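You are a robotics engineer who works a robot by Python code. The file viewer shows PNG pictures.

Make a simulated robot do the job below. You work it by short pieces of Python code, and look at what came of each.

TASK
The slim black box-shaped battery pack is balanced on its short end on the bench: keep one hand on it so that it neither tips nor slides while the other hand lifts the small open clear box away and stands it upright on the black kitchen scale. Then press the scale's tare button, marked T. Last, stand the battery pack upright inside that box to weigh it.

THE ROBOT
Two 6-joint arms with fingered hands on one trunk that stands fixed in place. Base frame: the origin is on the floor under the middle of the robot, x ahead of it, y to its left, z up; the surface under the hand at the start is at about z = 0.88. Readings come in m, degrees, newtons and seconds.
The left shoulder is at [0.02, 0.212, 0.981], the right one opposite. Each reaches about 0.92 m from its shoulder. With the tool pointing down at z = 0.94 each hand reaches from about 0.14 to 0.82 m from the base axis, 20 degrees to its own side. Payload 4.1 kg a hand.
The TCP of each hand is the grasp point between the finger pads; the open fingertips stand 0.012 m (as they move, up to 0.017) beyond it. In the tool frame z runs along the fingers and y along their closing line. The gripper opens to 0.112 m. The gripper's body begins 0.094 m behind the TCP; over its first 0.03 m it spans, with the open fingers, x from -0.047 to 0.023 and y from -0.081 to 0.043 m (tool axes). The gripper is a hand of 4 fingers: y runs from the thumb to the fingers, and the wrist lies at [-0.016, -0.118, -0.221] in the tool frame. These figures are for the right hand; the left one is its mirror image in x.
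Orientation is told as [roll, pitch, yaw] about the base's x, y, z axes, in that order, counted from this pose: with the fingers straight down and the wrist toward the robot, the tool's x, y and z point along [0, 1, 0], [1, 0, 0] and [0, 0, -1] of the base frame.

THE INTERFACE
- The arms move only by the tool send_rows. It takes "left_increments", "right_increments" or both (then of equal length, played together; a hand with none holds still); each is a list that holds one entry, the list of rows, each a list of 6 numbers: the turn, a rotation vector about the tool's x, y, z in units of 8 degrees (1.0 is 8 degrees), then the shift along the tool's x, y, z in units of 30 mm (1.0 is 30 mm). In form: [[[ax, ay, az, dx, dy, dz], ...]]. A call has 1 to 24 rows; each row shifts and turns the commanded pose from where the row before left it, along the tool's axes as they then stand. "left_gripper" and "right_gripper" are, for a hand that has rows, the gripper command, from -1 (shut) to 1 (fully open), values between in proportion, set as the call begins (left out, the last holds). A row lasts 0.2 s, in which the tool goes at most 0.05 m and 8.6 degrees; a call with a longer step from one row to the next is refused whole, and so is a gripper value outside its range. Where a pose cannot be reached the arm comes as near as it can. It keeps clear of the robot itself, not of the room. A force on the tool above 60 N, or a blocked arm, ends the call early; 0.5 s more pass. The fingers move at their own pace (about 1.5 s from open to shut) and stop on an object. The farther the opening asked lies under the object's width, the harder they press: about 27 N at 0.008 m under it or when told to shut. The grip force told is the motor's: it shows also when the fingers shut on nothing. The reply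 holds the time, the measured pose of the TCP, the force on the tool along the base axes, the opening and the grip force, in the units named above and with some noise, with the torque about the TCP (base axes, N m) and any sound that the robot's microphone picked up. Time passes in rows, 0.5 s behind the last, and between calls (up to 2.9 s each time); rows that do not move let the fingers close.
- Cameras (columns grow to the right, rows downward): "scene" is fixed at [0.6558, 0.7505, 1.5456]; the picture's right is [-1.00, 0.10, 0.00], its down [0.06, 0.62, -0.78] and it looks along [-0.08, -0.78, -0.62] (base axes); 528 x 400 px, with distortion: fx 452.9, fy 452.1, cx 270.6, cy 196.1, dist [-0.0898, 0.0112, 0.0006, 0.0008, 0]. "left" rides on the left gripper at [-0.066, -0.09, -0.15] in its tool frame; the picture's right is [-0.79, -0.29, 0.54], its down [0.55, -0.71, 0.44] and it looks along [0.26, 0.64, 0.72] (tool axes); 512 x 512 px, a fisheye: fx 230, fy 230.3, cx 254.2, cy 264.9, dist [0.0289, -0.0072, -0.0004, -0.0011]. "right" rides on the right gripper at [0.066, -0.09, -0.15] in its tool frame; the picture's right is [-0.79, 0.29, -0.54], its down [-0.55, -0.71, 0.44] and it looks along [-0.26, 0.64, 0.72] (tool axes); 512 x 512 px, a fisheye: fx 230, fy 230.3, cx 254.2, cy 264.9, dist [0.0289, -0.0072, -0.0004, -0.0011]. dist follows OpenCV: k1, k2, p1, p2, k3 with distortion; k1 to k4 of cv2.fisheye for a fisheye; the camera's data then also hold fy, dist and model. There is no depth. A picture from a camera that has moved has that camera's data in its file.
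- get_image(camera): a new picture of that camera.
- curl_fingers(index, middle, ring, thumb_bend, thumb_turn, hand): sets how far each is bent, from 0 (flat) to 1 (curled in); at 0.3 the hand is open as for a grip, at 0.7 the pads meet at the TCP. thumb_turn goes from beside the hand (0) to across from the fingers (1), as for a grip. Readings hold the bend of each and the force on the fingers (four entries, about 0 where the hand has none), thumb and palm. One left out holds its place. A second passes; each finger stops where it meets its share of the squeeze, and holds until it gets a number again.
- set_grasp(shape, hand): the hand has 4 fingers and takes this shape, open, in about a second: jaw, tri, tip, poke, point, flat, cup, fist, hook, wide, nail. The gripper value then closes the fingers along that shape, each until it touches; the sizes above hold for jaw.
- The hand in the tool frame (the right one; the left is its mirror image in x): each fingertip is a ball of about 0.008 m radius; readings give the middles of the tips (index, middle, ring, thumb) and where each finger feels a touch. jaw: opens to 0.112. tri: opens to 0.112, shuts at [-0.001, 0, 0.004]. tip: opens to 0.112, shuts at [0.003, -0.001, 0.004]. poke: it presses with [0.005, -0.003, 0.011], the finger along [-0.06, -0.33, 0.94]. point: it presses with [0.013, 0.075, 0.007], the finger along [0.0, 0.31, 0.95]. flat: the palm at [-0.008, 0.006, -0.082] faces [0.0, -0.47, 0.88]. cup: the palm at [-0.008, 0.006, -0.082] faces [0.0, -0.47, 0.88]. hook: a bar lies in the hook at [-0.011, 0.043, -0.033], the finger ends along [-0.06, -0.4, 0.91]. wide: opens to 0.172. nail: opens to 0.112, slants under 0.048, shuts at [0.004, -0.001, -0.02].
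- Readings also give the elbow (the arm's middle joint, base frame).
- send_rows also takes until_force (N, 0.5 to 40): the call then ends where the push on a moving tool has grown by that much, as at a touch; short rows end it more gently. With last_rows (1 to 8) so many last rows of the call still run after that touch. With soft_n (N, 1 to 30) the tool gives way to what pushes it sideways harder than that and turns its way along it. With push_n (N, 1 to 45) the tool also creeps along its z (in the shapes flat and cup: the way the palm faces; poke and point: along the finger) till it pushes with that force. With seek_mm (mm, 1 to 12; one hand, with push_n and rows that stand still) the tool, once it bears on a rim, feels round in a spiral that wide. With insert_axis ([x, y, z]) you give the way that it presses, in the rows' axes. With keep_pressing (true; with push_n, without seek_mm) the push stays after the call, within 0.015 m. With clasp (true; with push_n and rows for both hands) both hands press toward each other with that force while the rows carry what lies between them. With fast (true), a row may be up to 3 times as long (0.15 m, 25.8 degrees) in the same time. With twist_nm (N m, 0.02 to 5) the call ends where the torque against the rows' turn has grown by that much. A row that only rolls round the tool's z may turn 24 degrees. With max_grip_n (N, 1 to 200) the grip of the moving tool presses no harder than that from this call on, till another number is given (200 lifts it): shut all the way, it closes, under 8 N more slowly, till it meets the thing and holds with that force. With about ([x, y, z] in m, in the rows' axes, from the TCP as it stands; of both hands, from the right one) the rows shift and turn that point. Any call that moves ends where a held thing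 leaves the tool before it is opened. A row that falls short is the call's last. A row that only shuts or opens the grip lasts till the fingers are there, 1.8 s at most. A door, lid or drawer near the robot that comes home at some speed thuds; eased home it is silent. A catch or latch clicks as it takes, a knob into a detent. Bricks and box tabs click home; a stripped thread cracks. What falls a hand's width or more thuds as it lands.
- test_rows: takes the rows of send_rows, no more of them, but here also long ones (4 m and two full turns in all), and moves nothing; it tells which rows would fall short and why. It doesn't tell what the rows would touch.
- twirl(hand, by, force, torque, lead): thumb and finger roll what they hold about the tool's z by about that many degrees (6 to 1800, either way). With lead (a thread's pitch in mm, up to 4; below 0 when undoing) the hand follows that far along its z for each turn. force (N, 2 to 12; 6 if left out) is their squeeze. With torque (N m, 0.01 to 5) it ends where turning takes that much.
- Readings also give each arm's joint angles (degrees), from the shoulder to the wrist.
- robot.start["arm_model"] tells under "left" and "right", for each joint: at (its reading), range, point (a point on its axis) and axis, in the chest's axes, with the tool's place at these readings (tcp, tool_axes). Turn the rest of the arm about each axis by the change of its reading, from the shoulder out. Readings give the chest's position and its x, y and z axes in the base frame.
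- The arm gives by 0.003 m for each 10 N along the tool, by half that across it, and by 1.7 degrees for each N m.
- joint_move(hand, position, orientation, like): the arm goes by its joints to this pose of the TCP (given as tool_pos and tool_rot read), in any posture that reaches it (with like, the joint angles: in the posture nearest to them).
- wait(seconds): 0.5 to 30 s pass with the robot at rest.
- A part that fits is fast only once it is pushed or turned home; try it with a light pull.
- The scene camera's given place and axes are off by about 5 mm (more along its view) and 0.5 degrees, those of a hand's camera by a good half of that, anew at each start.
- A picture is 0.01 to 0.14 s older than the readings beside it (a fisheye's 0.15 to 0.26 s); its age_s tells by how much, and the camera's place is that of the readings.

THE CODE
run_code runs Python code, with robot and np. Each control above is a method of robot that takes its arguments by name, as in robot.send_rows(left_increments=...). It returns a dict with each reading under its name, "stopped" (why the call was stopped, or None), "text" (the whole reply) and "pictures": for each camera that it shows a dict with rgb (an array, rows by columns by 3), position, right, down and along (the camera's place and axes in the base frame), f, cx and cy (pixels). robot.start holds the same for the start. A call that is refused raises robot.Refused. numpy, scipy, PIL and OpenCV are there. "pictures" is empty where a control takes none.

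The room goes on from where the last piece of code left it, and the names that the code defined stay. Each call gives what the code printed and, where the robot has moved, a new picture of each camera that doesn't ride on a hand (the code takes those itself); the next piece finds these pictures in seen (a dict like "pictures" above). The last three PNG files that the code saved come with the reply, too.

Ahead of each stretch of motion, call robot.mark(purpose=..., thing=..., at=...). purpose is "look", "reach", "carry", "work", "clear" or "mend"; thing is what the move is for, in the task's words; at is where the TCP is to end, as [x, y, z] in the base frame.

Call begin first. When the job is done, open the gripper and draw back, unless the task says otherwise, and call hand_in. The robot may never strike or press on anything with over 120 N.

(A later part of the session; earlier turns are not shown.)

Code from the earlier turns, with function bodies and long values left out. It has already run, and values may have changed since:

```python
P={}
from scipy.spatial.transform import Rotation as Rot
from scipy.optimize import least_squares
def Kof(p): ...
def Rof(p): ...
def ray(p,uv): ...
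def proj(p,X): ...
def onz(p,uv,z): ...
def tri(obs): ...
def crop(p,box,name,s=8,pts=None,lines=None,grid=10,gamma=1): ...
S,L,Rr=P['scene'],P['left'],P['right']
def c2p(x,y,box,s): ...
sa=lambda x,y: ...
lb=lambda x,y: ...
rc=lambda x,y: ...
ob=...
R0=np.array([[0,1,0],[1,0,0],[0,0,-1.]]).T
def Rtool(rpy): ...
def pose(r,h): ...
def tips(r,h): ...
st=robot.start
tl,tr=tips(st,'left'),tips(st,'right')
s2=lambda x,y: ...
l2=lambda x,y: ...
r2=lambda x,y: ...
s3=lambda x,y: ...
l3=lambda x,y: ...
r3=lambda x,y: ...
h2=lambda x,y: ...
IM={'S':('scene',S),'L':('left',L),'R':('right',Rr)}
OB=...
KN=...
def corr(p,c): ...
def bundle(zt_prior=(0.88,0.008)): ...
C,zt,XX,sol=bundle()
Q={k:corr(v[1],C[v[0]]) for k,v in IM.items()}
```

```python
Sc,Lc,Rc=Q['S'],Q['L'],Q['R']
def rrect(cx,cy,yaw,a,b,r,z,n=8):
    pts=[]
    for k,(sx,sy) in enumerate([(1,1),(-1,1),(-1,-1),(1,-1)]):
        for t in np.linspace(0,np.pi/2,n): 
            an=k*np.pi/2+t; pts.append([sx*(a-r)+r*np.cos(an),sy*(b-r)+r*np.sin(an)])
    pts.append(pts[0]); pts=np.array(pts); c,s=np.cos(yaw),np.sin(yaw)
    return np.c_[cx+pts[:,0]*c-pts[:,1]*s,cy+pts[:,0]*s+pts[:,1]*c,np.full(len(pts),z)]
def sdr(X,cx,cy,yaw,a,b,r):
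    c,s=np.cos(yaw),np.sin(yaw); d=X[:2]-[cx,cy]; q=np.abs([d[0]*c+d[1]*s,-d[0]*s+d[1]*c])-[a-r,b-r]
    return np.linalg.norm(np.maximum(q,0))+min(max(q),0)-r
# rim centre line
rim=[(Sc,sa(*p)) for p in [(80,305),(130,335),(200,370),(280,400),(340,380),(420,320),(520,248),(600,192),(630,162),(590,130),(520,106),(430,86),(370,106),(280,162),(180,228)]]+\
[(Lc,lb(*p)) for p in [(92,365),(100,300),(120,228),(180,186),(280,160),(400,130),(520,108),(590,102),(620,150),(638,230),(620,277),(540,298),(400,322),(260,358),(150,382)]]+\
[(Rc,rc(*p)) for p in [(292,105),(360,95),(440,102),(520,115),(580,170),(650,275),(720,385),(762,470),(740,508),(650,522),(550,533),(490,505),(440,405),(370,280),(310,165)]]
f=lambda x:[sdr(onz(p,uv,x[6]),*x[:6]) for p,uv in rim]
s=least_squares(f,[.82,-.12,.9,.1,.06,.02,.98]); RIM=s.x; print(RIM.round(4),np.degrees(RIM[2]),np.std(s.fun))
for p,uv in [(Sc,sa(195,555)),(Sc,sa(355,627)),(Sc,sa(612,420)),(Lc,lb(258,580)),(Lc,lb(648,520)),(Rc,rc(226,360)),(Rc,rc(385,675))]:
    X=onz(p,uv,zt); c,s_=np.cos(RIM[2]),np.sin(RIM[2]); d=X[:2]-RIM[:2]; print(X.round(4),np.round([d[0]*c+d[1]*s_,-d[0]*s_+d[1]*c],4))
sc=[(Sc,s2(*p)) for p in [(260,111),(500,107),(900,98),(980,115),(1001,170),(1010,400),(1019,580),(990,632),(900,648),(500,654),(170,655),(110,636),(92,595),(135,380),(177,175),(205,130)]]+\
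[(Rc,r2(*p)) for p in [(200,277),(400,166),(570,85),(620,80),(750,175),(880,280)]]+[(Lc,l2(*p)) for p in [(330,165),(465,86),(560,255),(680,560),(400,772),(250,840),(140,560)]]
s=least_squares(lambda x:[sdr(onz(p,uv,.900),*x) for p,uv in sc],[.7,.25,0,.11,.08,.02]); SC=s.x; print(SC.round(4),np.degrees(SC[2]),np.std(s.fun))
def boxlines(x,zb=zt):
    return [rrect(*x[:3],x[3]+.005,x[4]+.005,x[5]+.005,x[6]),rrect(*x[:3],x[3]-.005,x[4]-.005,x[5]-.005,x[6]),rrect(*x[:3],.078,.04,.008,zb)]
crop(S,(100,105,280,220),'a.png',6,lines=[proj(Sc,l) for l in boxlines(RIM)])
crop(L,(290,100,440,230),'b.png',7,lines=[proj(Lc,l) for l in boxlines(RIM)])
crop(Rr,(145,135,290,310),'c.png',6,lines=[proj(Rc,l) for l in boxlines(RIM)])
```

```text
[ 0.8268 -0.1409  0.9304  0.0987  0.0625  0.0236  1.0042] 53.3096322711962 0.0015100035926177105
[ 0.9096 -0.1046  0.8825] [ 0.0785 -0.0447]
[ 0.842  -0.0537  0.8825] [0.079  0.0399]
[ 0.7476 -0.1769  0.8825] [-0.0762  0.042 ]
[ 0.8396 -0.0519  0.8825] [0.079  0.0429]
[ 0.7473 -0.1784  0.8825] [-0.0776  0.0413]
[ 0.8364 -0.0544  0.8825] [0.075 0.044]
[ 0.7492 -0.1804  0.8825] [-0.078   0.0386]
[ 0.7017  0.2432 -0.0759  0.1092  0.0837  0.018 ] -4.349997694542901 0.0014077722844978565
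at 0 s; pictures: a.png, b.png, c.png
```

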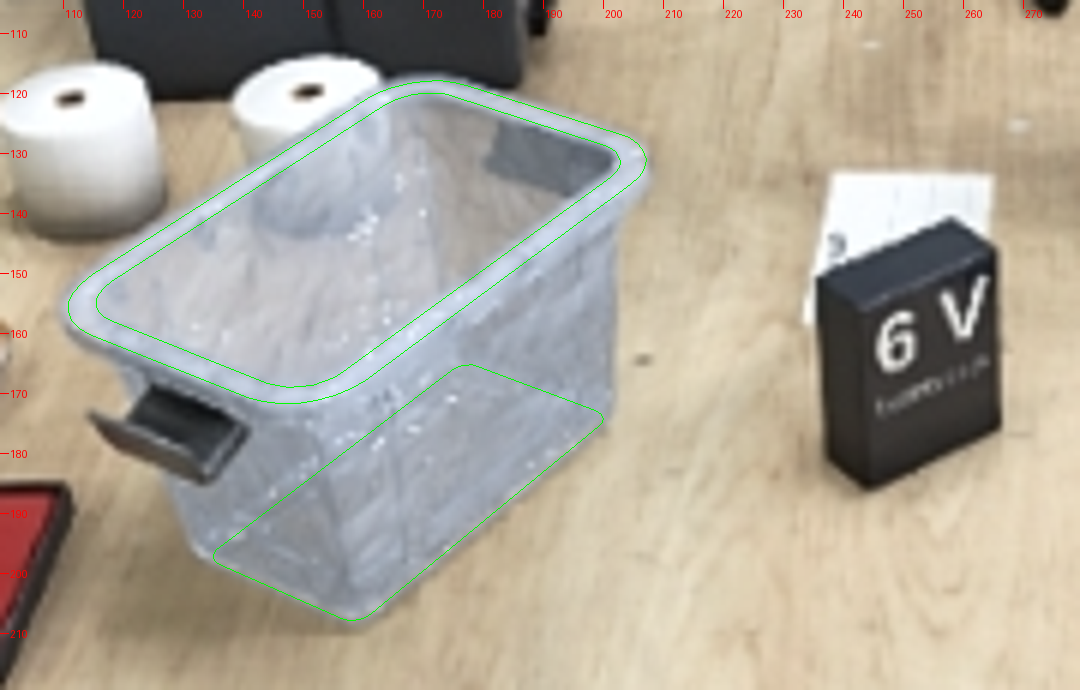

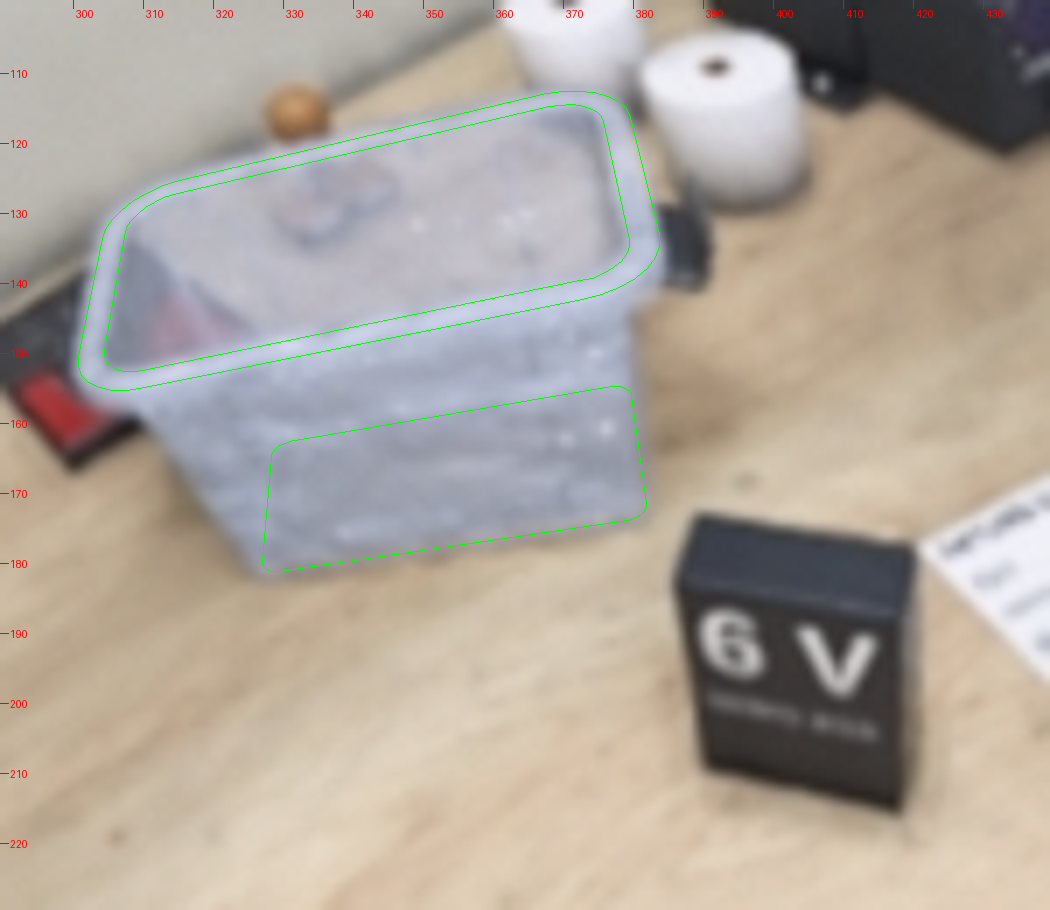

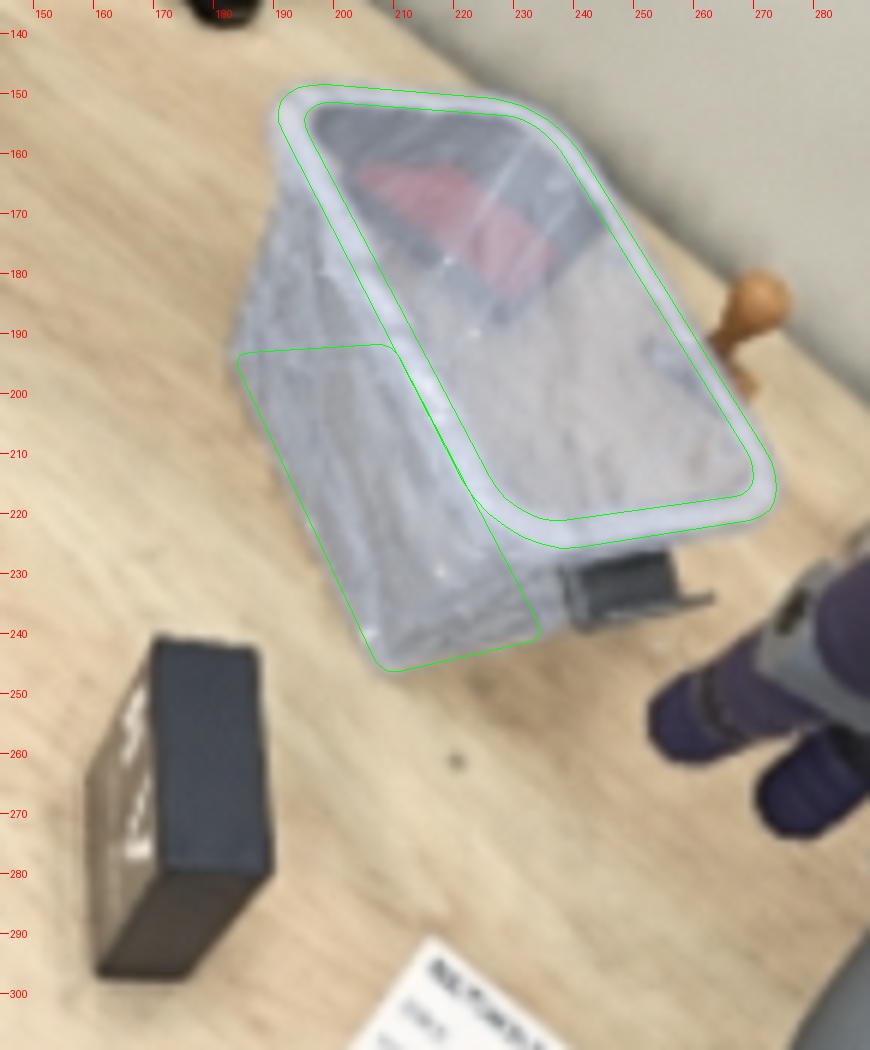

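```python
AM=st['arm_model']; CH=np.array([0,0,0.98])
def fk(h,q,full=False):
    m=AM[h]; R=np.eye(3); t=np.zeros(3); pts=[]
    for i in range(7):
        a=np.array(m['axis'][i]); p=np.array(m['point'][i]); pts.append(R@p+t+CH)
        if np.linalg.norm(a)<.5: continue
        Ri=Rot.from_rotvec(a/np.linalg.norm(a)*np.radians(q[i]-m['at'][i])).as_matrix()
        t=R@(p-Ri@p)+t; R=R@Ri
    out=(R@np.array(m['tcp'])+t+CH,R@np.array(m['tool_axes']).T)
    return out+(np.array(pts),) if full else out
IDX=[0,1,3,4,5,6]
def ik(h,p,R,q0=None):
    m=AM[h]; q0=np.array(m['at'] if q0 is None else q0,float); rg=np.array(m['range'])[IDX]
    def f(x):
        q=np.zeros(7); q[IDX]=x; pp,RR=fk(h,q)
        return np.r_[pp-p,.2*Rot.from_matrix(RR.T@R).as_rotvec()]
    s=least_squares(f,np.clip(q0[IDX],rg[:,0]+.01,rg[:,1]-.01),bounds=(rg[:,0],rg[:,1])); q=np.zeros(7); q[IDX]=s.x
    return q,np.linalg.norm(s.fun)
def ori(yaw,fwd=0,side=0):
    # yaw of closing line; fwd: fingers tilt towards tool +y; side: fingers tilt towards tool +x
    return Rot.from_euler('z',yaw,degrees=True).as_matrix()@R0@Rot.from_euler('x',-fwd,degrees=True).as_matrix()@Rot.from_euler('y',side,degrees=True).as_matrix()
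print(ori(0,25).round(2),ori(0,0,25).round(2))
BAT=np.mean([XX[k] for k in('tfl','tfr','tbl','tbr')],0); print(BAT)
u=np.array([np.cos(RIM[2]),np.sin(RIM[2]),0]); n=np.array([-u[1],u[0],0])
G=np.array([RIM[0],RIM[1],.975])+.054*n
for f_ in (20,25,30,35):
    for dz in(0,.04):
        q,e=ik('left',G+[0,0,dz],ori(-36.7,f_)); print('box',f_,dz,q.round(0),round(e,4))
for sd in (30,40,50,60):
    q,e=ik('right',np.r_[BAT[:2],.945],ori(-56.7,0,sd)); print('batR',sd,q.round(0),round(e,4),fk('right',q,1)[2][[3,5]].round(3).tolist())
q,e=ik('left',np.r_[BAT[:2],.957],ori(-56.7)); print('batL',q.round(0),e)
q,e=ik('left',np.r_[BAT[:2],1.02],ori(-56.7)); print('batL up',q.round(0),e)
for x in(.70,.71,.725):
  for z in(.977,1.06,1.12):
    q,e=ik('left',np.array([x,.243,z]),ori(-4.4)); print('in box',x,z,q.round(0),round(e,4))
q,e=ik('right',np.array([.71,.243,.977]),ori(30)); print('right in box',q.round(0),e)
# finger geometry from the scene picture
def onplane(p,uv,P0,nrm):
    d=ray(p,uv); return p['position']+d*np.dot(P0-p['position'],nrm)/np.dot(d,nrm)
pl,Rl=pose(st,'left'); pr,Rr_=pose(st,'right')
for nm,uv,xx in [('ring mcp',s3(737,548),.042),('ring pip',s3(609,732),.042),('ring tip',s3(568,890),.034),('mid pip',s3(541,697),.019),('thumb ip',s3(1008,735),.008),('thumb mid',s3(978,608),0),('thumb tip',s3(1008,800),0)]:
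    print(nm,(Rl.T@(onplane(Sc,uv,pl+Rl[:,0]*xx,Rl[:,0])-pl)).round(4))
for nm,uv,xx in [('idx mcp',s3(210,188),.02),('idx pip',s3(175,329),.02),('mid pip',s3(104,293),-.003),('thumb ip',s3(454,358),.008),('thumb mid',s3(423,266),0),('thumb base',s3(388,130),0)]:
    print(nm,(Rr_.T@(onplane(Sc,uv,pr+Rr_[:,0]*xx,Rr_[:,0])-pr)).round(4))
```

```text
[[ 0.    0.91  0.42]
 [ 1.    0.    0.  ]
 [ 0.    0.42 -0.91]] [[ 0.    1.    0.  ]
 [ 0.91  0.    0.42]
 [ 0.42  0.   -0.91]]
[ 0.62373185 -0.14652773  0.96999084]
box 20 0 [ -15.   73.    0.   28. -164.  -32.  139.] 0.0127
box 20 0.04 [ -15.   71.    0.   26. -164.  -34.  140.] 0.02
box 25 0 [ -15.   71.    0.   33. -162.  -26.  136.] 0.0
box 25 0.04 [ -16.   71.    0.   26. -164.  -32.  140.] 0.0054
box 30 0 [-19.  64.   0.  60. -94.  -7.  70.] 0.0
box 30 0.04 [ -16.   65.    0.   44. -147.  -18.  122.] 0.0
box 35 0 [-23.  63.   0.  62. -46.  -8.  24.] 0.0
box 35 0.04 [-22.  61.   0.  61. -66.  -7.  44.] 0.0
batR 30 [ -16.   32.    0.  117. -102.   43.  164.] 0.0 [[0.239, -0.253, 1.281], [0.454, -0.116, 1.128]]
batR 40 [ -14.   31.    0.  119. -109.   40.  172.] 0.0203 [[0.234, -0.266, 1.282], [0.448, -0.13, 1.127]]
batR 50 [-17.  33.   0. 107.  65. -39.   1.] 0.0 [[0.241, -0.248, 1.279], [0.408, -0.147, 1.075]]
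batR 60 [-18.  35.   0. 115.  45. -47.  27.] 0.0 [[0.25, -0.241, 1.273], [0.392, -0.158, 1.041]]
batL [-34.  62.   0.  43.  -2.  52. -25.] 1.0547538363575664e-10
batL up [-36.  70.   0.  13.  -2.  74. -24.] 0.0001544852130663859
in box 0.7 0.977 [ -8.  42.   0.  68. -30.  38.  15.] 0.0
in box 0.7 1.06 [-11.  43.   0.  48. -24.  56.   8.] 0.0
in box 0.7 1.12 [-13.  52.   0.  18. -22.  75.   1.] 0.005
in box 0.71 0.977 [ -8.  44.   0.  64. -29.  40.  13.] 0.0
in box 0.71 1.06 [-11.  46.   0.  41. -23.  59.   6.] 0.0
in box 0.71 1.12 [-13.  52.   0.  18. -22.  74.   1.] 0.0103
in box 0.725 0.977 [ -8.  47.   0.  56. -26.  44.  10.] 0.0
in box 0.725 1.06 [-11.  57.   0.  18. -21.  71.   0.] 0.0
in box 0.725 1.12 [-13.  53.   0.  18. -23.  71.   1.] 0.0181
right in box [-41.  79.   0.  19. -27.  48.  17.] 0.04868626776460152
ring mcp [ 0.042   0.0349 -0.0962]
ring pip [ 0.042   0.0605 -0.0496]
ring tip [ 0.034   0.0644 -0.0001]
mid pip [ 0.019   0.0718 -0.0471]
thumb ip [ 0.008  -0.0556 -0.0231]
thumb mid [ 0.     -0.0444 -0.0559]
thumb tip [-0.     -0.0631  0.0016]
idx mcp [ 0.02    0.0348 -0.093 ]
idx pip [ 0.02    0.0474 -0.0418]
mid pip [-0.003   0.0712 -0.0478]
thumb ip [ 0.008  -0.0582 -0.0215]
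thumb mid [-0.     -0.0463 -0.0543]
thumb base [-0.     -0.0312 -0.1049]
at 0 s; pictures: none, as the robot has not moved
```

```python
def interp_pose(p0,R0_,p1,R1,s):
    w=Rot.from_matrix(R0_.T@R1).as_rotvec(); return p0+(p1-p0)*s,R0_@Rot.from_rotvec(w*s).as_matrix()
def track(h,poses,q0=None):
    q=q0; out=[]
    for p,R in poses:
        q,e=ik(h,p,R,q); out.append((q,e))
    return out
def ikpath(h,p,R,N=10):
    p0,R0_=fk(h,AM[h]['at']); return track(h,[interp_pose(p0,R0_,p,R,s) for s in np.linspace(.1,1,N)])[-1]
def caps(h,q):
    p,R,J=fk(h,q,True); m=np.array([1 if h=='right' else -1,1,1]); T=lambda v:p+R@(np.array(v)*m)
    return {'upper':(J[1],J[3],.055),'fore':(J[3],J[5],.048),'wrist':(J[5],T([-.016,-.07,-.155]),.048),'palm':(T([-.012,-.06,-.145]),T([-.012,.02,-.10]),.036),
      'cam':(T([.066,-.09,-.15]),T([.05,-.1,-.17]),.028),'thumb':(T([0,-.035,-.1]),T([0,-.035,0]),.018),'idx':(T([.012,.035,-.09]),T([.012,.04,0]),.014),'ring':(T([-.034,.04,-.09]),T([-.034,.04,0]),.018)}
def segd(a,b):
    t=np.linspace(0,1,15)[:,None]; A=a[0]+(a[1]-a[0])*t; B=b[0]+(b[1]-b[0])*t
    return np.linalg.norm(A[:,None]-B[None],axis=2).min()-a[2]-b[2]
def clear(ql,qr):
    A,B=caps('left',ql),caps('right',qr); return min((round(segd(A[i],B[j]),3),i,j) for i in A for j in B)
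for f_,sd in [(25,0),(27,0),(25,10),(25,-10),(27,-10),(27,10)]:
    ql,e=ikpath('left',G,ori(-36.7,f_,sd)); print('box',f_,sd,ql.round(0),round(e,4))
ql,e=ikpath('left',G,ori(-36.7,26,0))
for y_,f_,sd in [(-56.7,0,20),(-56.7,0,30),(-56.7,-10,30),(123.3,0,-30),(123.3,0,-40),(123.3,0,-50),(33.3,0,30),(33.3,0,45)]:
    q,e=ikpath('right',np.r_[BAT[:2],.948],ori(y_,f_,sd)); print('batR',y_,f_,sd,q.round(0),round(e,4),clear(ql,q))
```

```text
box 25 0 [-26.  73.   0.  25.  -1.  31. -20.] 0.0
box 27 0 [ -15.   68.    0.   43. -150.  -18.  125.] 0.0
box 25 10 [-27.  65.   0.  54. -53.  11.  27.] 0.0
box 25 -10 [-23.  78.   0.  10.  14.  42. -26.] 0.0089
box 27 -10 [-22.  79.   0.   9.  16.  42. -28.] 0.0051
box 27 10 [ -22.   64.    0.   61. -105.    4.   76.] 0.0
batR -56.7 0 20 [-21.  35.   0. 108. -82.  49. 142.] 0.0 (np.float64(-0.006), 'cam', 'cam')
batR -56.7 0 30 [ -17.   32.    0.  117. -101.   43.  164.] 0.0 (np.float64(0.019), 'cam', 'cam')
batR -56.7 -10 30 [-16.  31.   0. 112. -86.  35. 152.] 0.0 (np.float64(0.024), 'cam', 'cam')
batR 123.3 0 -30 [  -3.   49.    0.   48.   26.   82. -134.] 0.0 (np.float64(0.021), 'cam', 'ring')
batR 123.3 0 -40 [  -0.   44.    0.   59.   34.   72. -147.] 0.0 (np.float64(0.033), 'cam', 'ring')
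batR 123.3 0 -50 [   3.   42.    0.   67.   42.   67. -162.] 0.0 (np.float64(0.043), 'cam', 'ring')
batR 33.3 0 30 [ -1.  47.   0.  55.  26.  62. -34.] 0.0 (np.float64(0.059), 'cam', 'idx')
batR 33.3 0 45 [  4.  54.   0.  42.  36.  76. -31.] 0.0 (np.float64(0.069), 'thumb', 'idx')
at 0 s; pictures: none, as the robot has not moved
```

```python
from scipy.interpolate import CubicSpline, PchipInterpolator
CMD={h:(np.array(AM[h]['tcp'])+CH,R0.copy()) for h in('left','right')}
LAST=st
def ease(N,ramp=.3):
    t=(np.arange(N)+.5)/N; v=np.minimum(1,np.minimum(t,1-t)/ramp); v=np.sin(v*np.pi/2); return np.cumsum(v)/v.sum()
def path(h,wps,N,ramp=.3,start=None):
    w=[start or CMD[h]]+list(wps); Ps=np.array([a for a,b in w]); Rb=w[0][1]
    V=np.array([Rot.from_matrix(Rb.T@b).as_rotvec() for a,b in w])
    d=np.maximum(np.linalg.norm(np.diff(Ps,axis=0),axis=1),.25*np.linalg.norm(np.diff(V,axis=0),axis=1)); s=np.r_[0,np.cumsum(d)]/d.sum()
    fp,fv=PchipInterpolator(s,Ps),PchipInterpolator(s,V)
    return [(fp(x),Rb@Rot.from_rotvec(fv(x)).as_matrix()) for x in np.clip(ease(N,ramp),0,1)]
def rows(h,poses):
    p,R=CMD[h]; out=[]
    for p1,R1 in poses:
        out.append([float(v) for v in np.r_[np.degrees(Rot.from_matrix(R.T@R1).as_rotvec())/8,R.T@(p1-p)/.03]]); p,R=p1,R1
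    return out
def check(pl=None,pr=None,test=True):
    N=len(pl or pr); T={}
    for h,ps in(('left',pl),('right',pr)):
        q0=LAST[h+'_joint angles']
        T[h]=track(h,ps,q0) if ps else [(np.array(q0),0)]*N
        if ps:
            r=np.array(rows(h,ps)); qs=np.array([q0]+[q for q,e in T[h]])
            print(h,'max turn %.1f shift %.3f ikerr %.4f dq %.0f minelbow %.0f'%(np.linalg.norm(r[:,:3],axis=1).max()*8,np.linalg.norm(r[:,3:],axis=1).max()*.03,max(e for q,e in T[h]),np.abs(np.diff(qs,axis=0)).max(),qs[:,3].min()),qs[-1].round(0))
    print('clear',min(clear(a[0],b[0]) for a,b in zip(T['left'],T['right'])))
    if test:
        kw={h+'_increments':[rows(h,ps)] for h,ps in(('left',pl),('right',pr)) if ps}
        print(robot.test_rows(**kw)['text'])
def show(r,hs=('left','right')):
    print('t',r['time_s'],'stopped',r['stopped'],[l for l in r['text'].split('\n') if 'sound' in l.lower() or 'touch' in l.lower()])
    for h in hs:
        p,R=pose(r,h)
        print(h,p,r[h+'_tool_rot'],'err mm',((p-CMD[h][0])*1000).round(1),'deg',np.degrees(Rot.from_matrix(R@CMD[h][1].T).as_rotvec()).round(1),'F',r[h+'_wrist_force'],'T',r[h+'_ft_torque'],'w',r[h+'_gripper_width'],'grip',r[h+'_grasp_force'],r[h+'_finger forces'],'q',r[h+'_joint angles'])
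def go(pl=None,pr=None,**kw):
    global LAST
    for h,ps in(('left',pl),('right',pr)):
        if ps: kw[h+'_increments']=[rows(h,ps)]
    r=robot.send_rows(**kw); LAST=r
    for h,ps in(('left',pl),('right',pr)):
        if ps: CMD[h]=ps[-1]
    show(r)
    if r['stopped']: print(r['text'])
    return r
gv=lambda w:float(w/.112*2-1)
a_=np.array([.836,.549,0])
RB=ori(123.3,0,-45); PB=np.r_[BAT[:2],.936]-.004*a_
RG=ori(np.degrees(RIM[2])-90,26); G=np.array([RIM[0],RIM[1],.977])+.054*n
preR=PB-.09*RB[:,2]; preL=G-.075*RG[:,2]
pR=path('right',[(preR,RB)],24,.25); pL=path('left',[(preL+[-.03,.03,.03],RG),(preL,RG)],24)
print(preR,preL)
check(pL,pR)
```

```text
[ 0.5671974  -0.18366333  0.99963961] [ 0.75712571 -0.08894966  1.04440955]
left max turn 4.0 shift 0.023 ikerr 0.0000 dq 6 minelbow 40 [-27.  60.   0.  40.  -2.  27. -17.]
right max turn 6.5 shift 0.007 ikerr 0.0000 dq 17 minelbow 74 [   3.   31.    0.   74.   37.   72. -155.]
clear (np.float64(0.098), 'cam', 'ring')
every row is in reach
left fingertips at the last pose, as now bent (base frame): [[0.797, -0.134, 1.069], [0.811, -0.116, 1.07], [0.824, -0.096, 1.073], [0.712, -0.055, 1.015]]
right fingertips at the last pose, as now bent (base frame): [[0.528, -0.134, 0.989], [0.541, -0.124, 1.005], [0.552, -0.117, 1.024], [0.604, -0.236, 0.999]]
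at 0 s; pictures: scene
```

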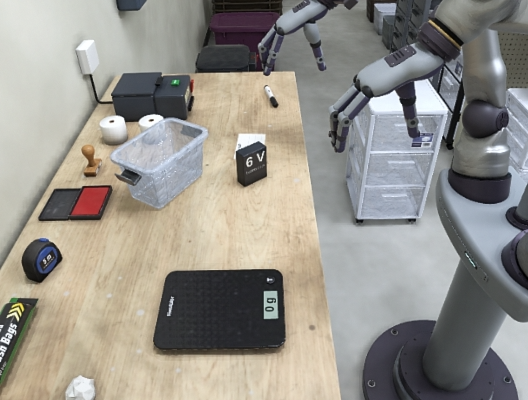

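```python
b_=np.array([-.549,.836,0])
def dbat(X):
    d=X-np.r_[BAT[:2],.926]; q=np.abs([d@a_,d@b_,d[2]])-[.034,.0145,.044]; return np.linalg.norm(np.maximum(q,0))
dm=min(dbat(p+R@np.array(t))-.008 for p,R in pR for w in(.043,.064) for t in([.01,w,.004],[-.011,w,.004],[-.032,w,0],[0,-w,.003]))
print('min tip gap',dm)
assert dm>.015
robot.mark(purpose='reach',thing='battery pack (right hand) and clear box (left hand)',at=[float(v) for v in PB])
r=go(pL,pR,left_gripper=gv(.06),right_gripper=gv(.07))
def snap(*cs):
    out=[]
    for c in cs:
        p=robot.get_image(camera=c)['pictures'][c]; out.append(p)
    return out
def cc(p,c): return corr(p,C[c])
S1,L1,R1=snap('scene','left','right')
def batlines(c=BAT,yaw=np.radians(33.3),z0=zt):
    A=rrect(c[0],c[1],yaw,.034,.0145,0,z0,1); B=A+[0,0,.0875]; return [A,B]+[np.array([A[i],B[i]]) for i in range(4)]
def dense(l,k=6): return np.vstack([np.linspace(l[i],l[i+1],k) for i in range(len(l)-1)])
def over(p,c,lines,name,box=None,s=2,pts=None,**kw):
    q=cc(p,c); box=box or (0,0,p['rgb'].shape[1],p['rgb'].shape[0])
    crop(p,box,name,s,lines=[proj(q,dense(l)) for l in lines],pts=None if pts is None else proj(q,pts),grid=50 if s<4 else 10,**kw)
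over(L1,'left',batlines()+boxlines(RIM),'a.png'); over(R1,'right',batlines()+boxlines(RIM),'b.png'); over(S1,'scene',[],'c.png',pts=np.vstack([tips(r,'left'),tips(r,'right')]))
```

```text
min tip gap 0.04239687170493556
t 5.5 stopped None []
left [ 0.7586 -0.0865  1.0443] [0.1, -25.8, -36.9] err mm [ 1.5  2.4 -0.1] deg [ 0.2  0.1 -0.2] F [-0.3, 0.1, 0.0] T [0.0, 0.0, -0.01] w 0.0597 grip 0.2 [0.0, 0.0, 0.0, 0.0, 0.1, 0.0] q [-27.0, 60.3, 0.0, 39.8, -2.0, 27.6, -17.9]
right [ 0.5682 -0.1833  1.0004] [-45.3, 0.2, 123.4] err mm [1.  0.4 0.8] deg [-0.  -0.4  0.1] F [-0.4, -0.2, -1.1] T [0.02, 0.03, 0.02] w 0.07 grip 0.1 [0.0, 0.0, 0.0, 0.0, 0.0, 0.0] q [3.2, 31.1, 0.0, 73.4, 37.5, 72.0, -155.1]
at 6 s; pictures: scene, a.png, b.png, c.png
```

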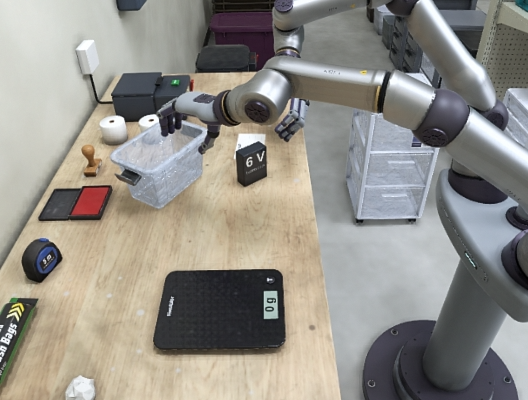

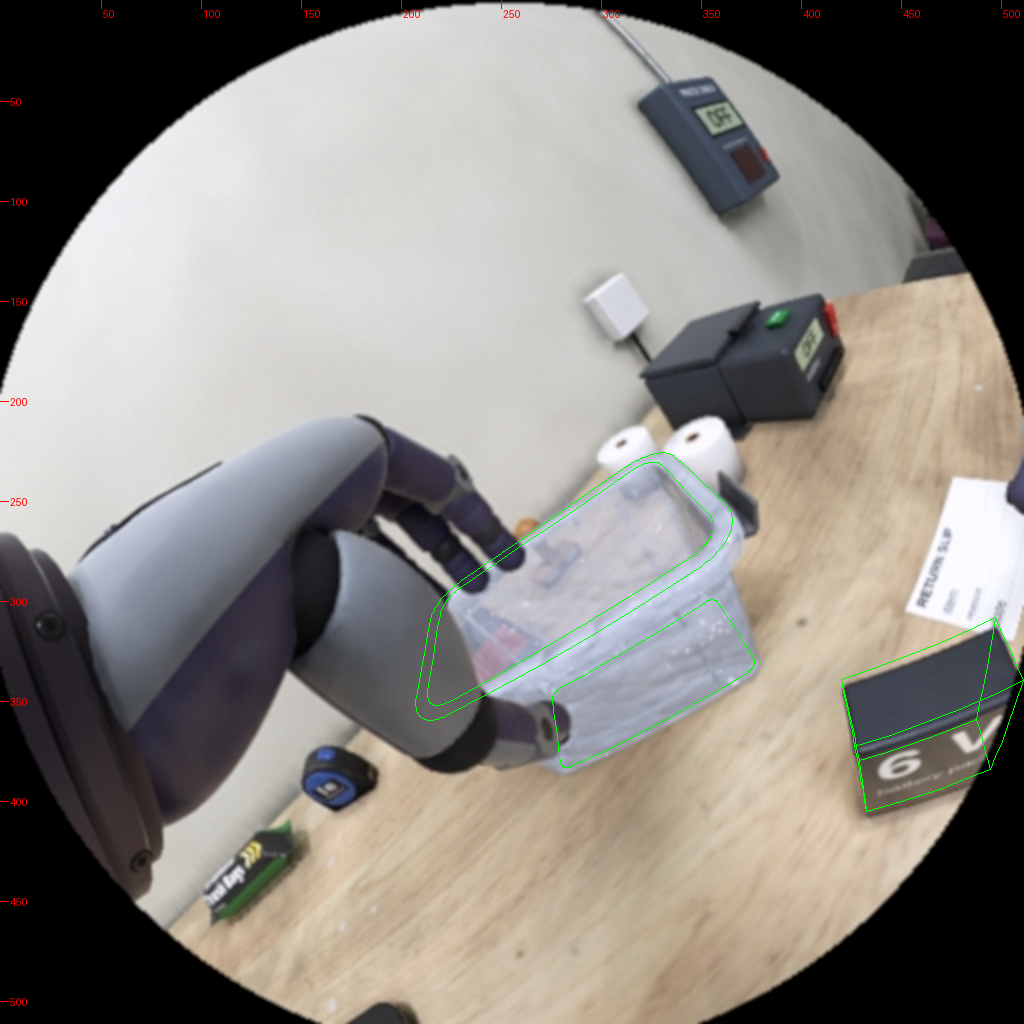

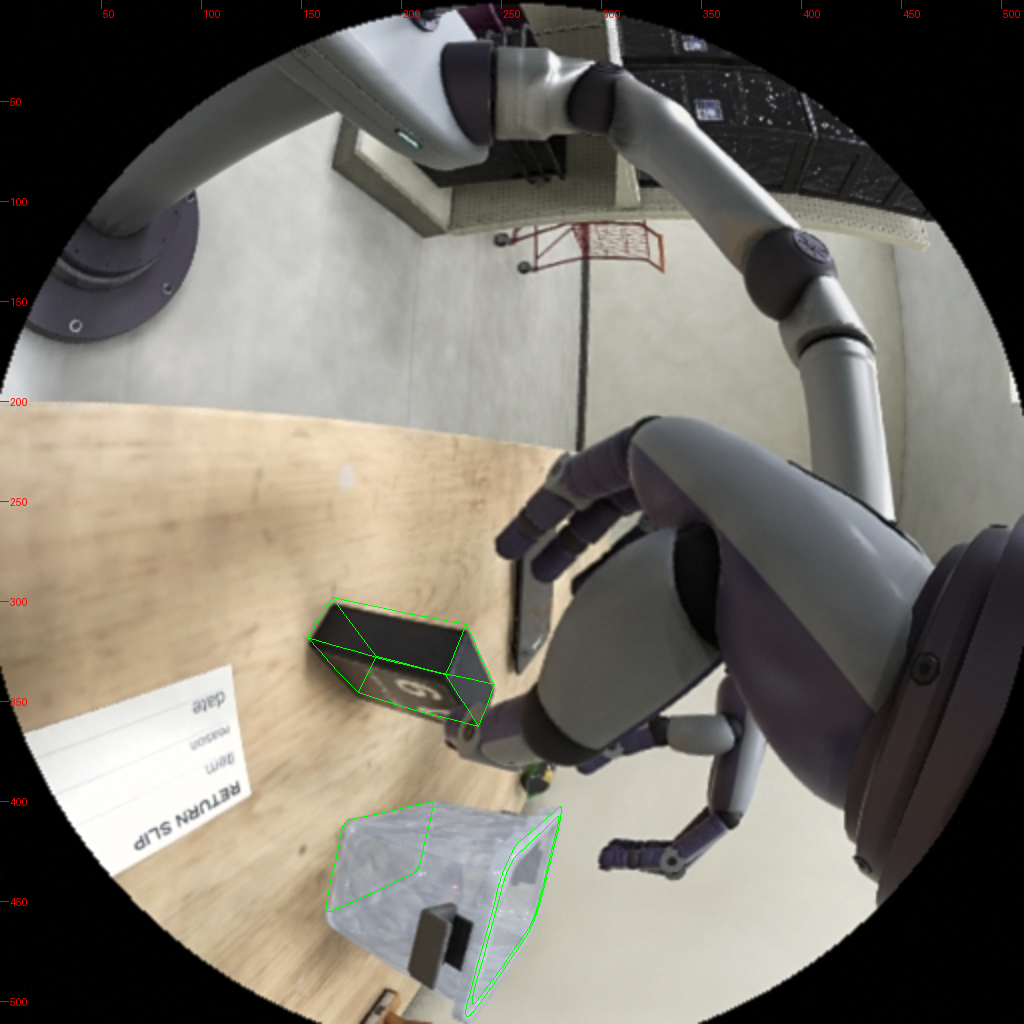

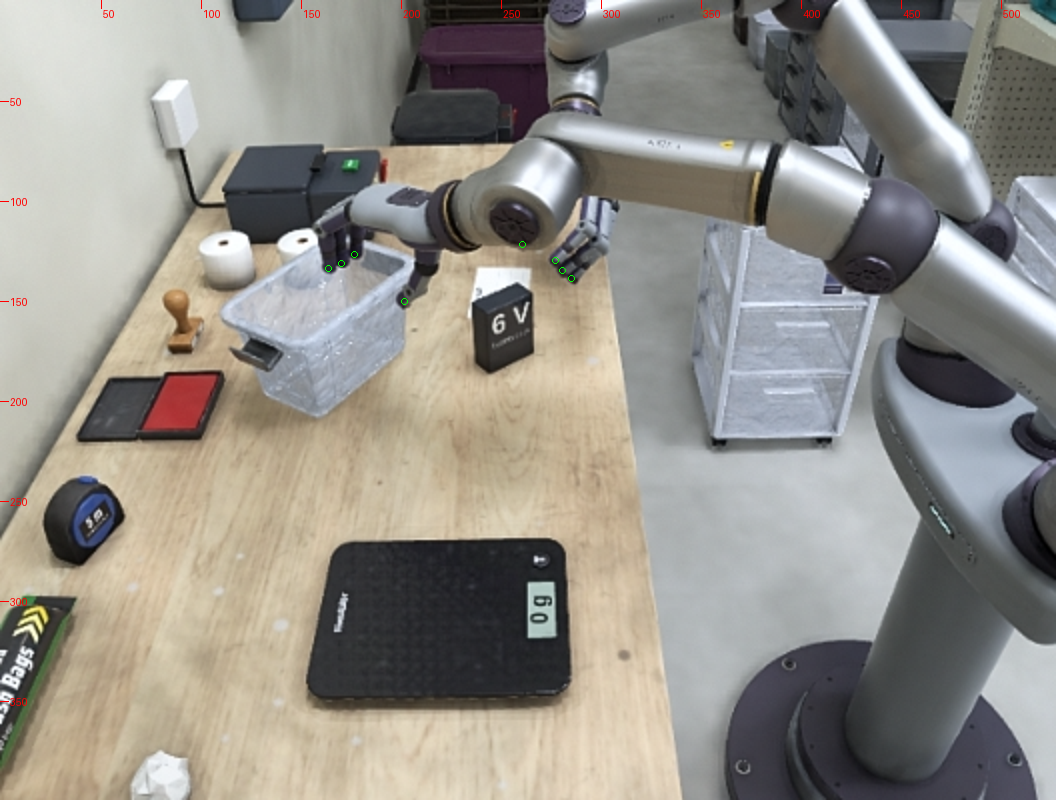

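```python
crop(L1,(395,295,512,420),'a.png',8); crop(R1,(140,280,260,375),'b.png',8,gamma=.6); crop(R1,(130,380,330,512),'c.png',5)
print(r['left_fingertips'],r['right_fingertips'])
```

```text
[[-0.009, 0.0374, 0.0035], [0.0117, 0.0376, 0.0043], [0.0321, 0.0381, -0.0001], [-0.0006, -0.04, 0.003]] [[0.0101, 0.0423, 0.0056], [-0.0107, 0.0425, 0.0041], [-0.0324, 0.0435, -0.0001], [0.0001, -0.0431, 0.0025]]
at 6 s; pictures: a.png, b.png, c.png
```

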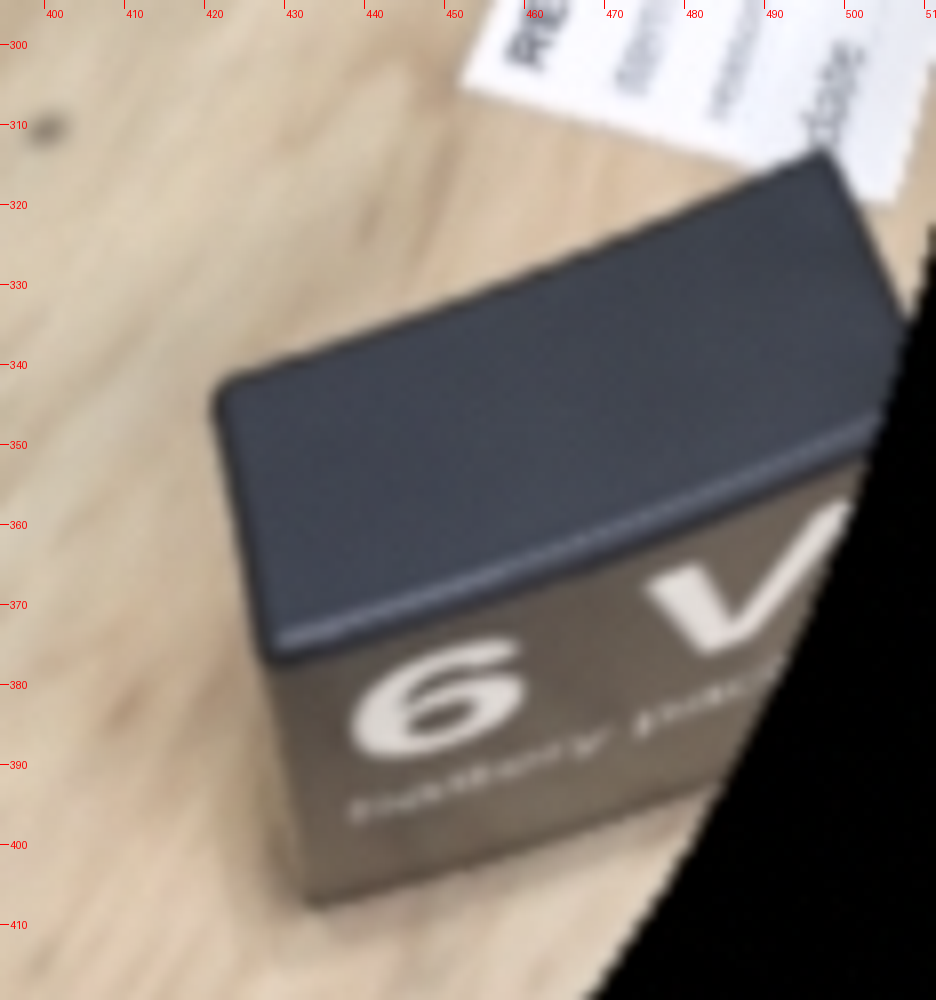

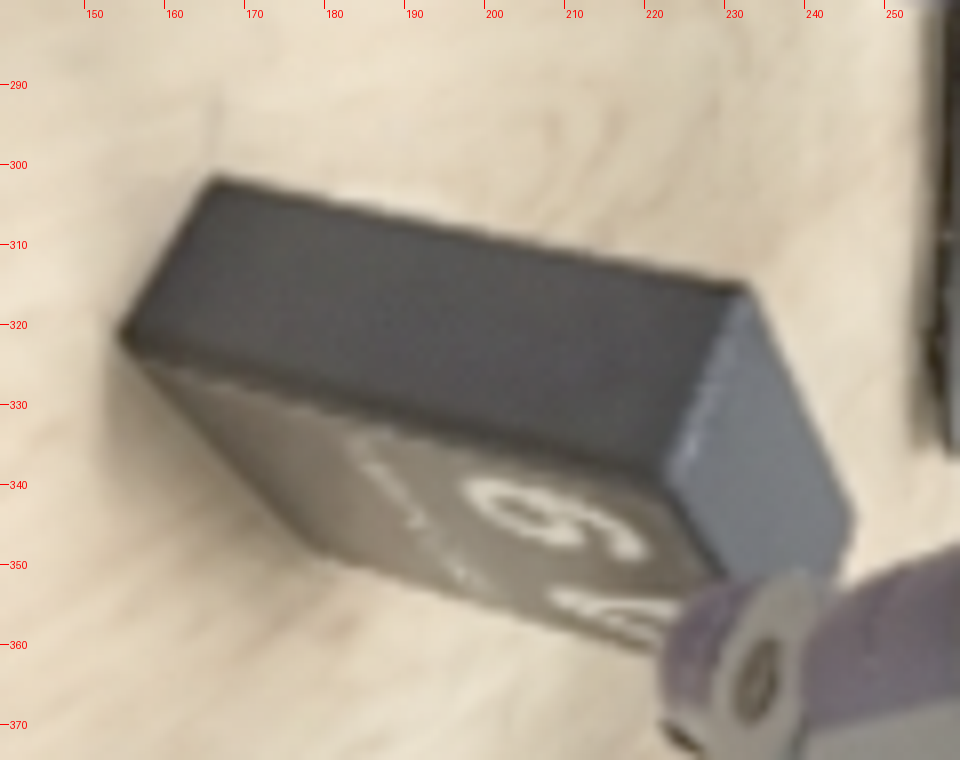

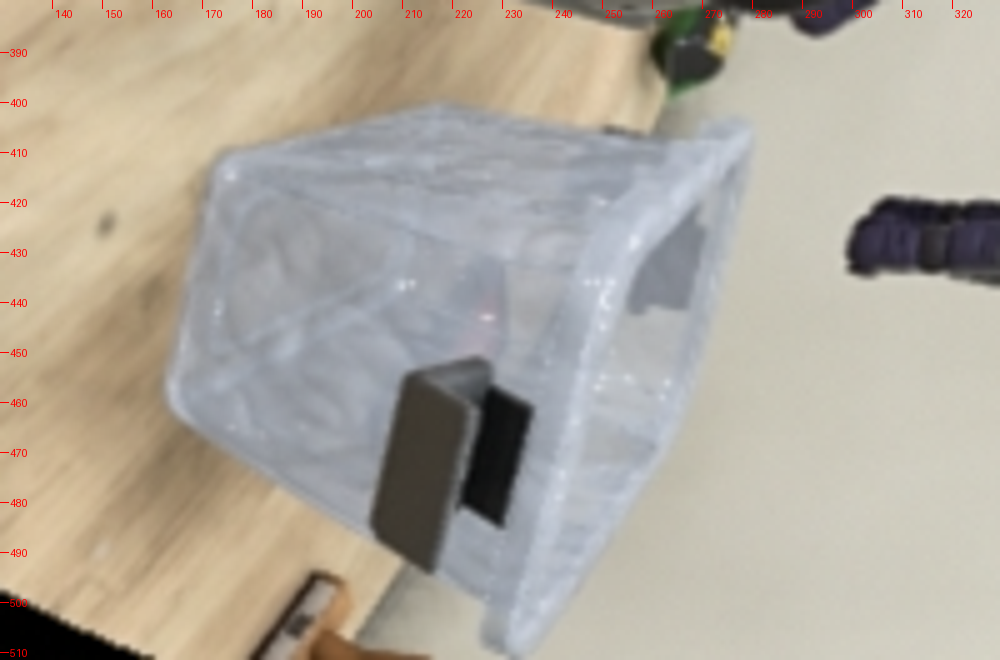

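```python
l4=lambda x,y:c2p(x,y,(395,295),8); r4=lambda x,y:c2p(x,y,(140,280),8); r5=lambda x,y:c2p(x,y,(130,380),5)
IM['L1']=('left',L1); IM['R1']=('right',R1)
OB['tfl'].update(L1=l4(264,660),R1=r4(858,515)); OB['tbl'].update(L1=l4(211,386)); OB['tbr'].update(L1=l4(826,144),R1=r4(668,478)); OB['tfr'].update(R1=r4(748,283))
OB['T_bfl'].update(L1=l4(309,912)); OB['T_bfr'].update(R1=r4(214,174)); OB['T_spot'].update(L1=l4(46,130),R1=r5(106,225))
OB['T_paper1'].update(L1=l4(459,87),R1=h2(252,795)); OB['T_spot3'].update(R1=h2(347,477)); OB['roll1'].update(L1=h2(693,437))
OB['T_paper3']={'L1':l4(897,205),'R1':h2(231,663),'L':h2(883,394),'R':h2(395,637)}
C,zt,XX,sol=bundle()
print(sol.cost,zt,{k:v.round(4) for k,v in C.items()})
Q={k:corr(v[1],C[v[0]]) for k,v in IM.items()}
for nm in XX: print(nm,XX[nm].round(4),[(k,(proj(Q[k],XX[nm])[0]-uv).round(1).tolist()) for k,uv in OB[nm].items()])
B2=np.mean([XX[k] for k in('tfl','tfr','tbl','tbr')],0); d=XX['tfl']+XX['tbl']-XX['tfr']-XX['tbr']; print(B2,np.degrees(np.arctan2(d[1],d[0])),(B2-BAT)@b_,(B2-BAT)@a_)
# battery faces as seen from the right camera alone
for uv,z in [(r4(214,174),zt),(r4(113,340),zt),(r4(748,283),B2[2]),(r4(668,478),B2[2]),(r4(858,515),B2[2])]:
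    X=onz(Q['R1'],uv,z)-B2; print(round(X@a_,4),round(X@b_,4))
```

```text
31.16759140439569 0.8809133289756237 {'scene': array([ 0.0113,  0.0059, -0.0074, -0.0062, -0.0033,  0.004 ]), 'left': array([ 0.0036, -0.0008, -0.002 , -0.0002, -0.0025,  0.0057]), 'right': array([-0.0008,  0.002 ,  0.0003, -0.0025,  0.    ,  0.0026])}
tfl [ 0.6461 -0.1147  0.9686] [('S', [-0.1, 0.2]), ('L', [0.1, -0.3]), ('R', [-0.1, -0.1]), ('L1', [0.1, -0.0]), ('R1', [-0.0, -0.0])]
tfr [ 0.5893 -0.1524  0.9686] [('S', [0.2, -0.4]), ('L', [-0.4, 0.5]), ('R', [0.9, -0.4]), ('R1', [-0.1, -0.3])]
tbl [ 0.6622 -0.1394  0.9684] [('S', [-0.4, 0.0]), ('L', [0.2, -0.2]), ('R', [-0.3, 0.0]), ('L1', [0.0, -0.0])]
tbr [ 0.6055 -0.1758  0.9688] [('S', [0.3, 0.5]), ('L', [0.2, -0.1]), ('R', [-0.3, -0.2]), ('L1', [0.2, 0.0]), ('R1', [0.0, 0.5])]
T_bfl [ 0.6461 -0.1145  0.8811] [('S', [0.2, 0.5]), ('L', [0.2, 0.1]), ('R', [0.1, 0.1]), ('L1', [-0.1, -0.0])]
T_bfr [ 0.5902 -0.1513  0.8812] [('S', [-0.2, 0.3]), ('L', [-0.1, 0.0]), ('R', [-0.1, -0.1]), ('R1', [-0.3, -0.1])]
T_spot [ 0.7366 -0.2198  0.8806] [('S', [0.1, 0.0]), ('L', [0.6, -0.1]), ('R', [0.3, 0.2]), ('L1', [-0.2, 0.1]), ('R1', [0.5, 0.0])]
stamp [ 1.0277 -0.2271  0.9425] [('S', [0.2, 0.3]), ('L', [-0.1, -0.0]), ('R', [0.3, -0.1])]
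D1 [0.6296 0.2184 0.899 ] [('S', [-0.3, -0.3]), ('L', [-0.3, 0.4]), ('R', [0.1, 0.3])]
D2 [0.6049 0.22   0.8981] [('S', [-0.3, -0.1]), ('L', [-0.0, -0.0]), ('R', [-0.4, 0.2])]
D3 [0.6093 0.2817 0.8992] [('S', [0.0, 0.0]), ('L', [-0.1, -0.1]), ('R', [-0.0, 0.1])]
D4 [0.6345 0.2802 0.8997] [('S', [-0.1, -0.0]), ('L', [-0.1, -0.1]), ('R', [-0.1, 0.1])]
Tbtn [0.6153 0.1954 0.9013] [('S', [-0.4, -0.1]), ('L', [0.1, 0.2]), ('R', [-0.3, 0.0])]
T_spot2 [0.5525 0.2929 0.8809] [('S', [-0.2, -0.1]), ('L', [-0.0, 0.2])]
T_spot3 [ 0.5193 -0.1293  0.8807] [('S', [-0.1, -0.3]), ('L', [0.7, 0.2]), ('R', [-0.0, -0.3]), ('R1', [0.2, 0.1])]
T_spot4 [0.8527 0.2318 0.881 ] [('S', [0.1, 0.2]), ('L', [0.2, 0.1]), ('R', [0.2, -0.1])]
T_paper1 [ 0.6688 -0.2397  0.8809] [('L', [-0.1, 0.2]), ('R', [0.1, 0.3]), ('L1', [-0.6, -0.5]), ('R1', [0.0, -0.5])]
T_paper2 [ 0.6496 -0.3638  0.8808] [('S', [0.3, -0.1]), ('L', [0.1, -0.6]), ('R', [-0.2, -0.1])]
T_corner [ 0.434  -0.7741  0.8809] [('S', [-0.5, -0.2]), ('R', [-0.3, 0.3])]
roll1 [ 0.886  -0.3697  0.9377] [('S', [0.2, -0.0]), ('L', [0.9, -0.3]), ('L1', [-0.5, 0.3])]
T_paper3 [ 0.5934 -0.229   0.881 ] [('L1', [-0.3, -0.6]), ('R1', [-0.0, -0.1]), ('L', [-0.8, 0.6]), ('R', [-0.3, 0.4])]
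[ 0.6257799  -0.14557734  0.96861693] 33.15706676351442 -0.0003298506881837744 0.0022339290895202267
-0.032 0.0151
-0.0325 -0.0148
-0.0336 0.0143
-0.0336 -0.0136
0.0339 0.0146
at 6 s; pictures: none, as the robot has not moved
```

```python
Sc,Lc,Rc=Q['S'],Q['L'],Q['R']
old=[rim[0][0],rim[15][0],rim[30][0]]
rim2=[([Sc,Lc,Rc][i//15],uv) for i,(p,uv) in enumerate(rim)]
s=least_squares(lambda x:[sdr(onz(p,uv,x[6]),*x[:6]) for p,uv in rim2],RIM); RIM=s.x; print(RIM.round(4),np.degrees(RIM[2]))
sc2=[((Sc if i<16 else Rc if i<22 else Lc),uv) for i,(p,uv) in enumerate(sc)]
s=least_squares(lambda x:[sdr(onz(p,uv,.899),*x) for p,uv in sc2],SC); SC=s.x; print(SC.round(4),np.degrees(SC[2]))
BAT=B2
def meas(h,k=6):
    rs=[robot.get_image(camera='scene') for i in range(k)]
    ps=np.array([x[h+'_tool_pos'] for x in rs]); return ps.mean(0),Rot.from_matrix([Rtool(x[h+'_tool_rot']) for x in rs]).mean().as_matrix(),ps.std(0),rs[-1]['time_s']
for h in('left','right'):
    m=meas(h); print(h,(m[0]-CMD[h][0])*1000,m[2]*1000,m[3])
u=np.array([np.cos(RIM[2]),np.sin(RIM[2]),0]); n=np.array([-u[1],u[0],0])
G=np.array([RIM[0],RIM[1],RIM[6]-.028])+.0545*n-.002*u
PB=np.r_[BAT[:2],.935]-.004*a_
print(G,PB)
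pR=path('right',[(PB,RB)],10); pL=path('left',[(G,RG)],10)
check(pL,pR)
over(L1,'left',boxlines(RIM),'a.png',(190,210,400,400),5)
```

```text
[ 0.8283 -0.1406  0.9266  0.0985  0.0623  0.0233  1.0028] 53.090423089409796
[ 0.7044  0.2436 -0.0785  0.1093  0.0836  0.0178] -4.499405439738081
Traceback (most recent call last):
  File "code13", line 12, in <module>
    m=meas(h); print(h,(m[0]-CMD[h][0])*1000,m[2]*1000,m[3])
  File "code13", line 10, in meas
    ps=np.array([x[h+'_tool_pos'] for x in rs]); return ps.mean(0),Rot.from_matrix([Rtool(x[h+'_tool_rot']) for x in rs]).mean().as_matrix(),ps.std(0),rs[-1]['time_s']
                 ~^^^^^^^^^^^^^^^
KeyError: 'left_tool_pos'
at 6 s; pictures: none, as the robot has not moved
```

```python
u=np.array([np.cos(RIM[2]),np.sin(RIM[2]),0]); n=np.array([-u[1],u[0],0])
G=np.array([RIM[0],RIM[1],RIM[6]-.028])+.0545*n-.002*u
PB=np.r_[BAT[:2],.935]-.004*a_
print(G,PB)
for h in('left','right'): print(fk(h,r[h+'_joint angles'])[0]-CMD[h][0])
print([snap('left')[0]['position'] for i in range(3)])
pR=path('right',[(PB,RB)],10); pL=path('left',[(G-[.001,.0015,0],RG)],10)
check(pL,pR)
over(L1,'left',boxlines(RIM),'a.png',(190,210,400,400),5)
```

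```text
[ 0.78356106 -0.10943934  0.97481979] [ 0.6224359  -0.14777334  0.935     ]
[ 0.00034864  0.00065267 -0.00085234]
[ 0.0006023  -0.00022318  0.00034841]
[array([ 0.6004, -0.0541,  1.1389]), array([ 0.6004, -0.0541,  1.1389]), array([ 0.6004, -0.0541,  1.1389])]
left max turn 0.0 shift 0.010 ikerr 0.0000 dq 2 minelbow 30 [-26.  71.   0.  30.  -0.  27. -20.]
right max turn 0.0 shift 0.012 ikerr 0.0000 dq 2 minelbow 65 [   2.   43.    0.   65.   38.   68. -156.]
clear (np.float64(0.047), 'cam', 'ring')
every row is in reach
left fingertips at the last pose, as now bent (base frame): [[0.805, -0.139, 0.988], [0.818, -0.124, 0.989], [0.829, -0.106, 0.993], [0.756, -0.091, 0.956]]
right fingertips at the last pose, as now bent (base frame): [[0.596, -0.114, 0.925], [0.607, -0.106, 0.941], [0.618, -0.099, 0.958], [0.648, -0.182, 0.934]]
at 6 s; pictures: scene, a.png
```

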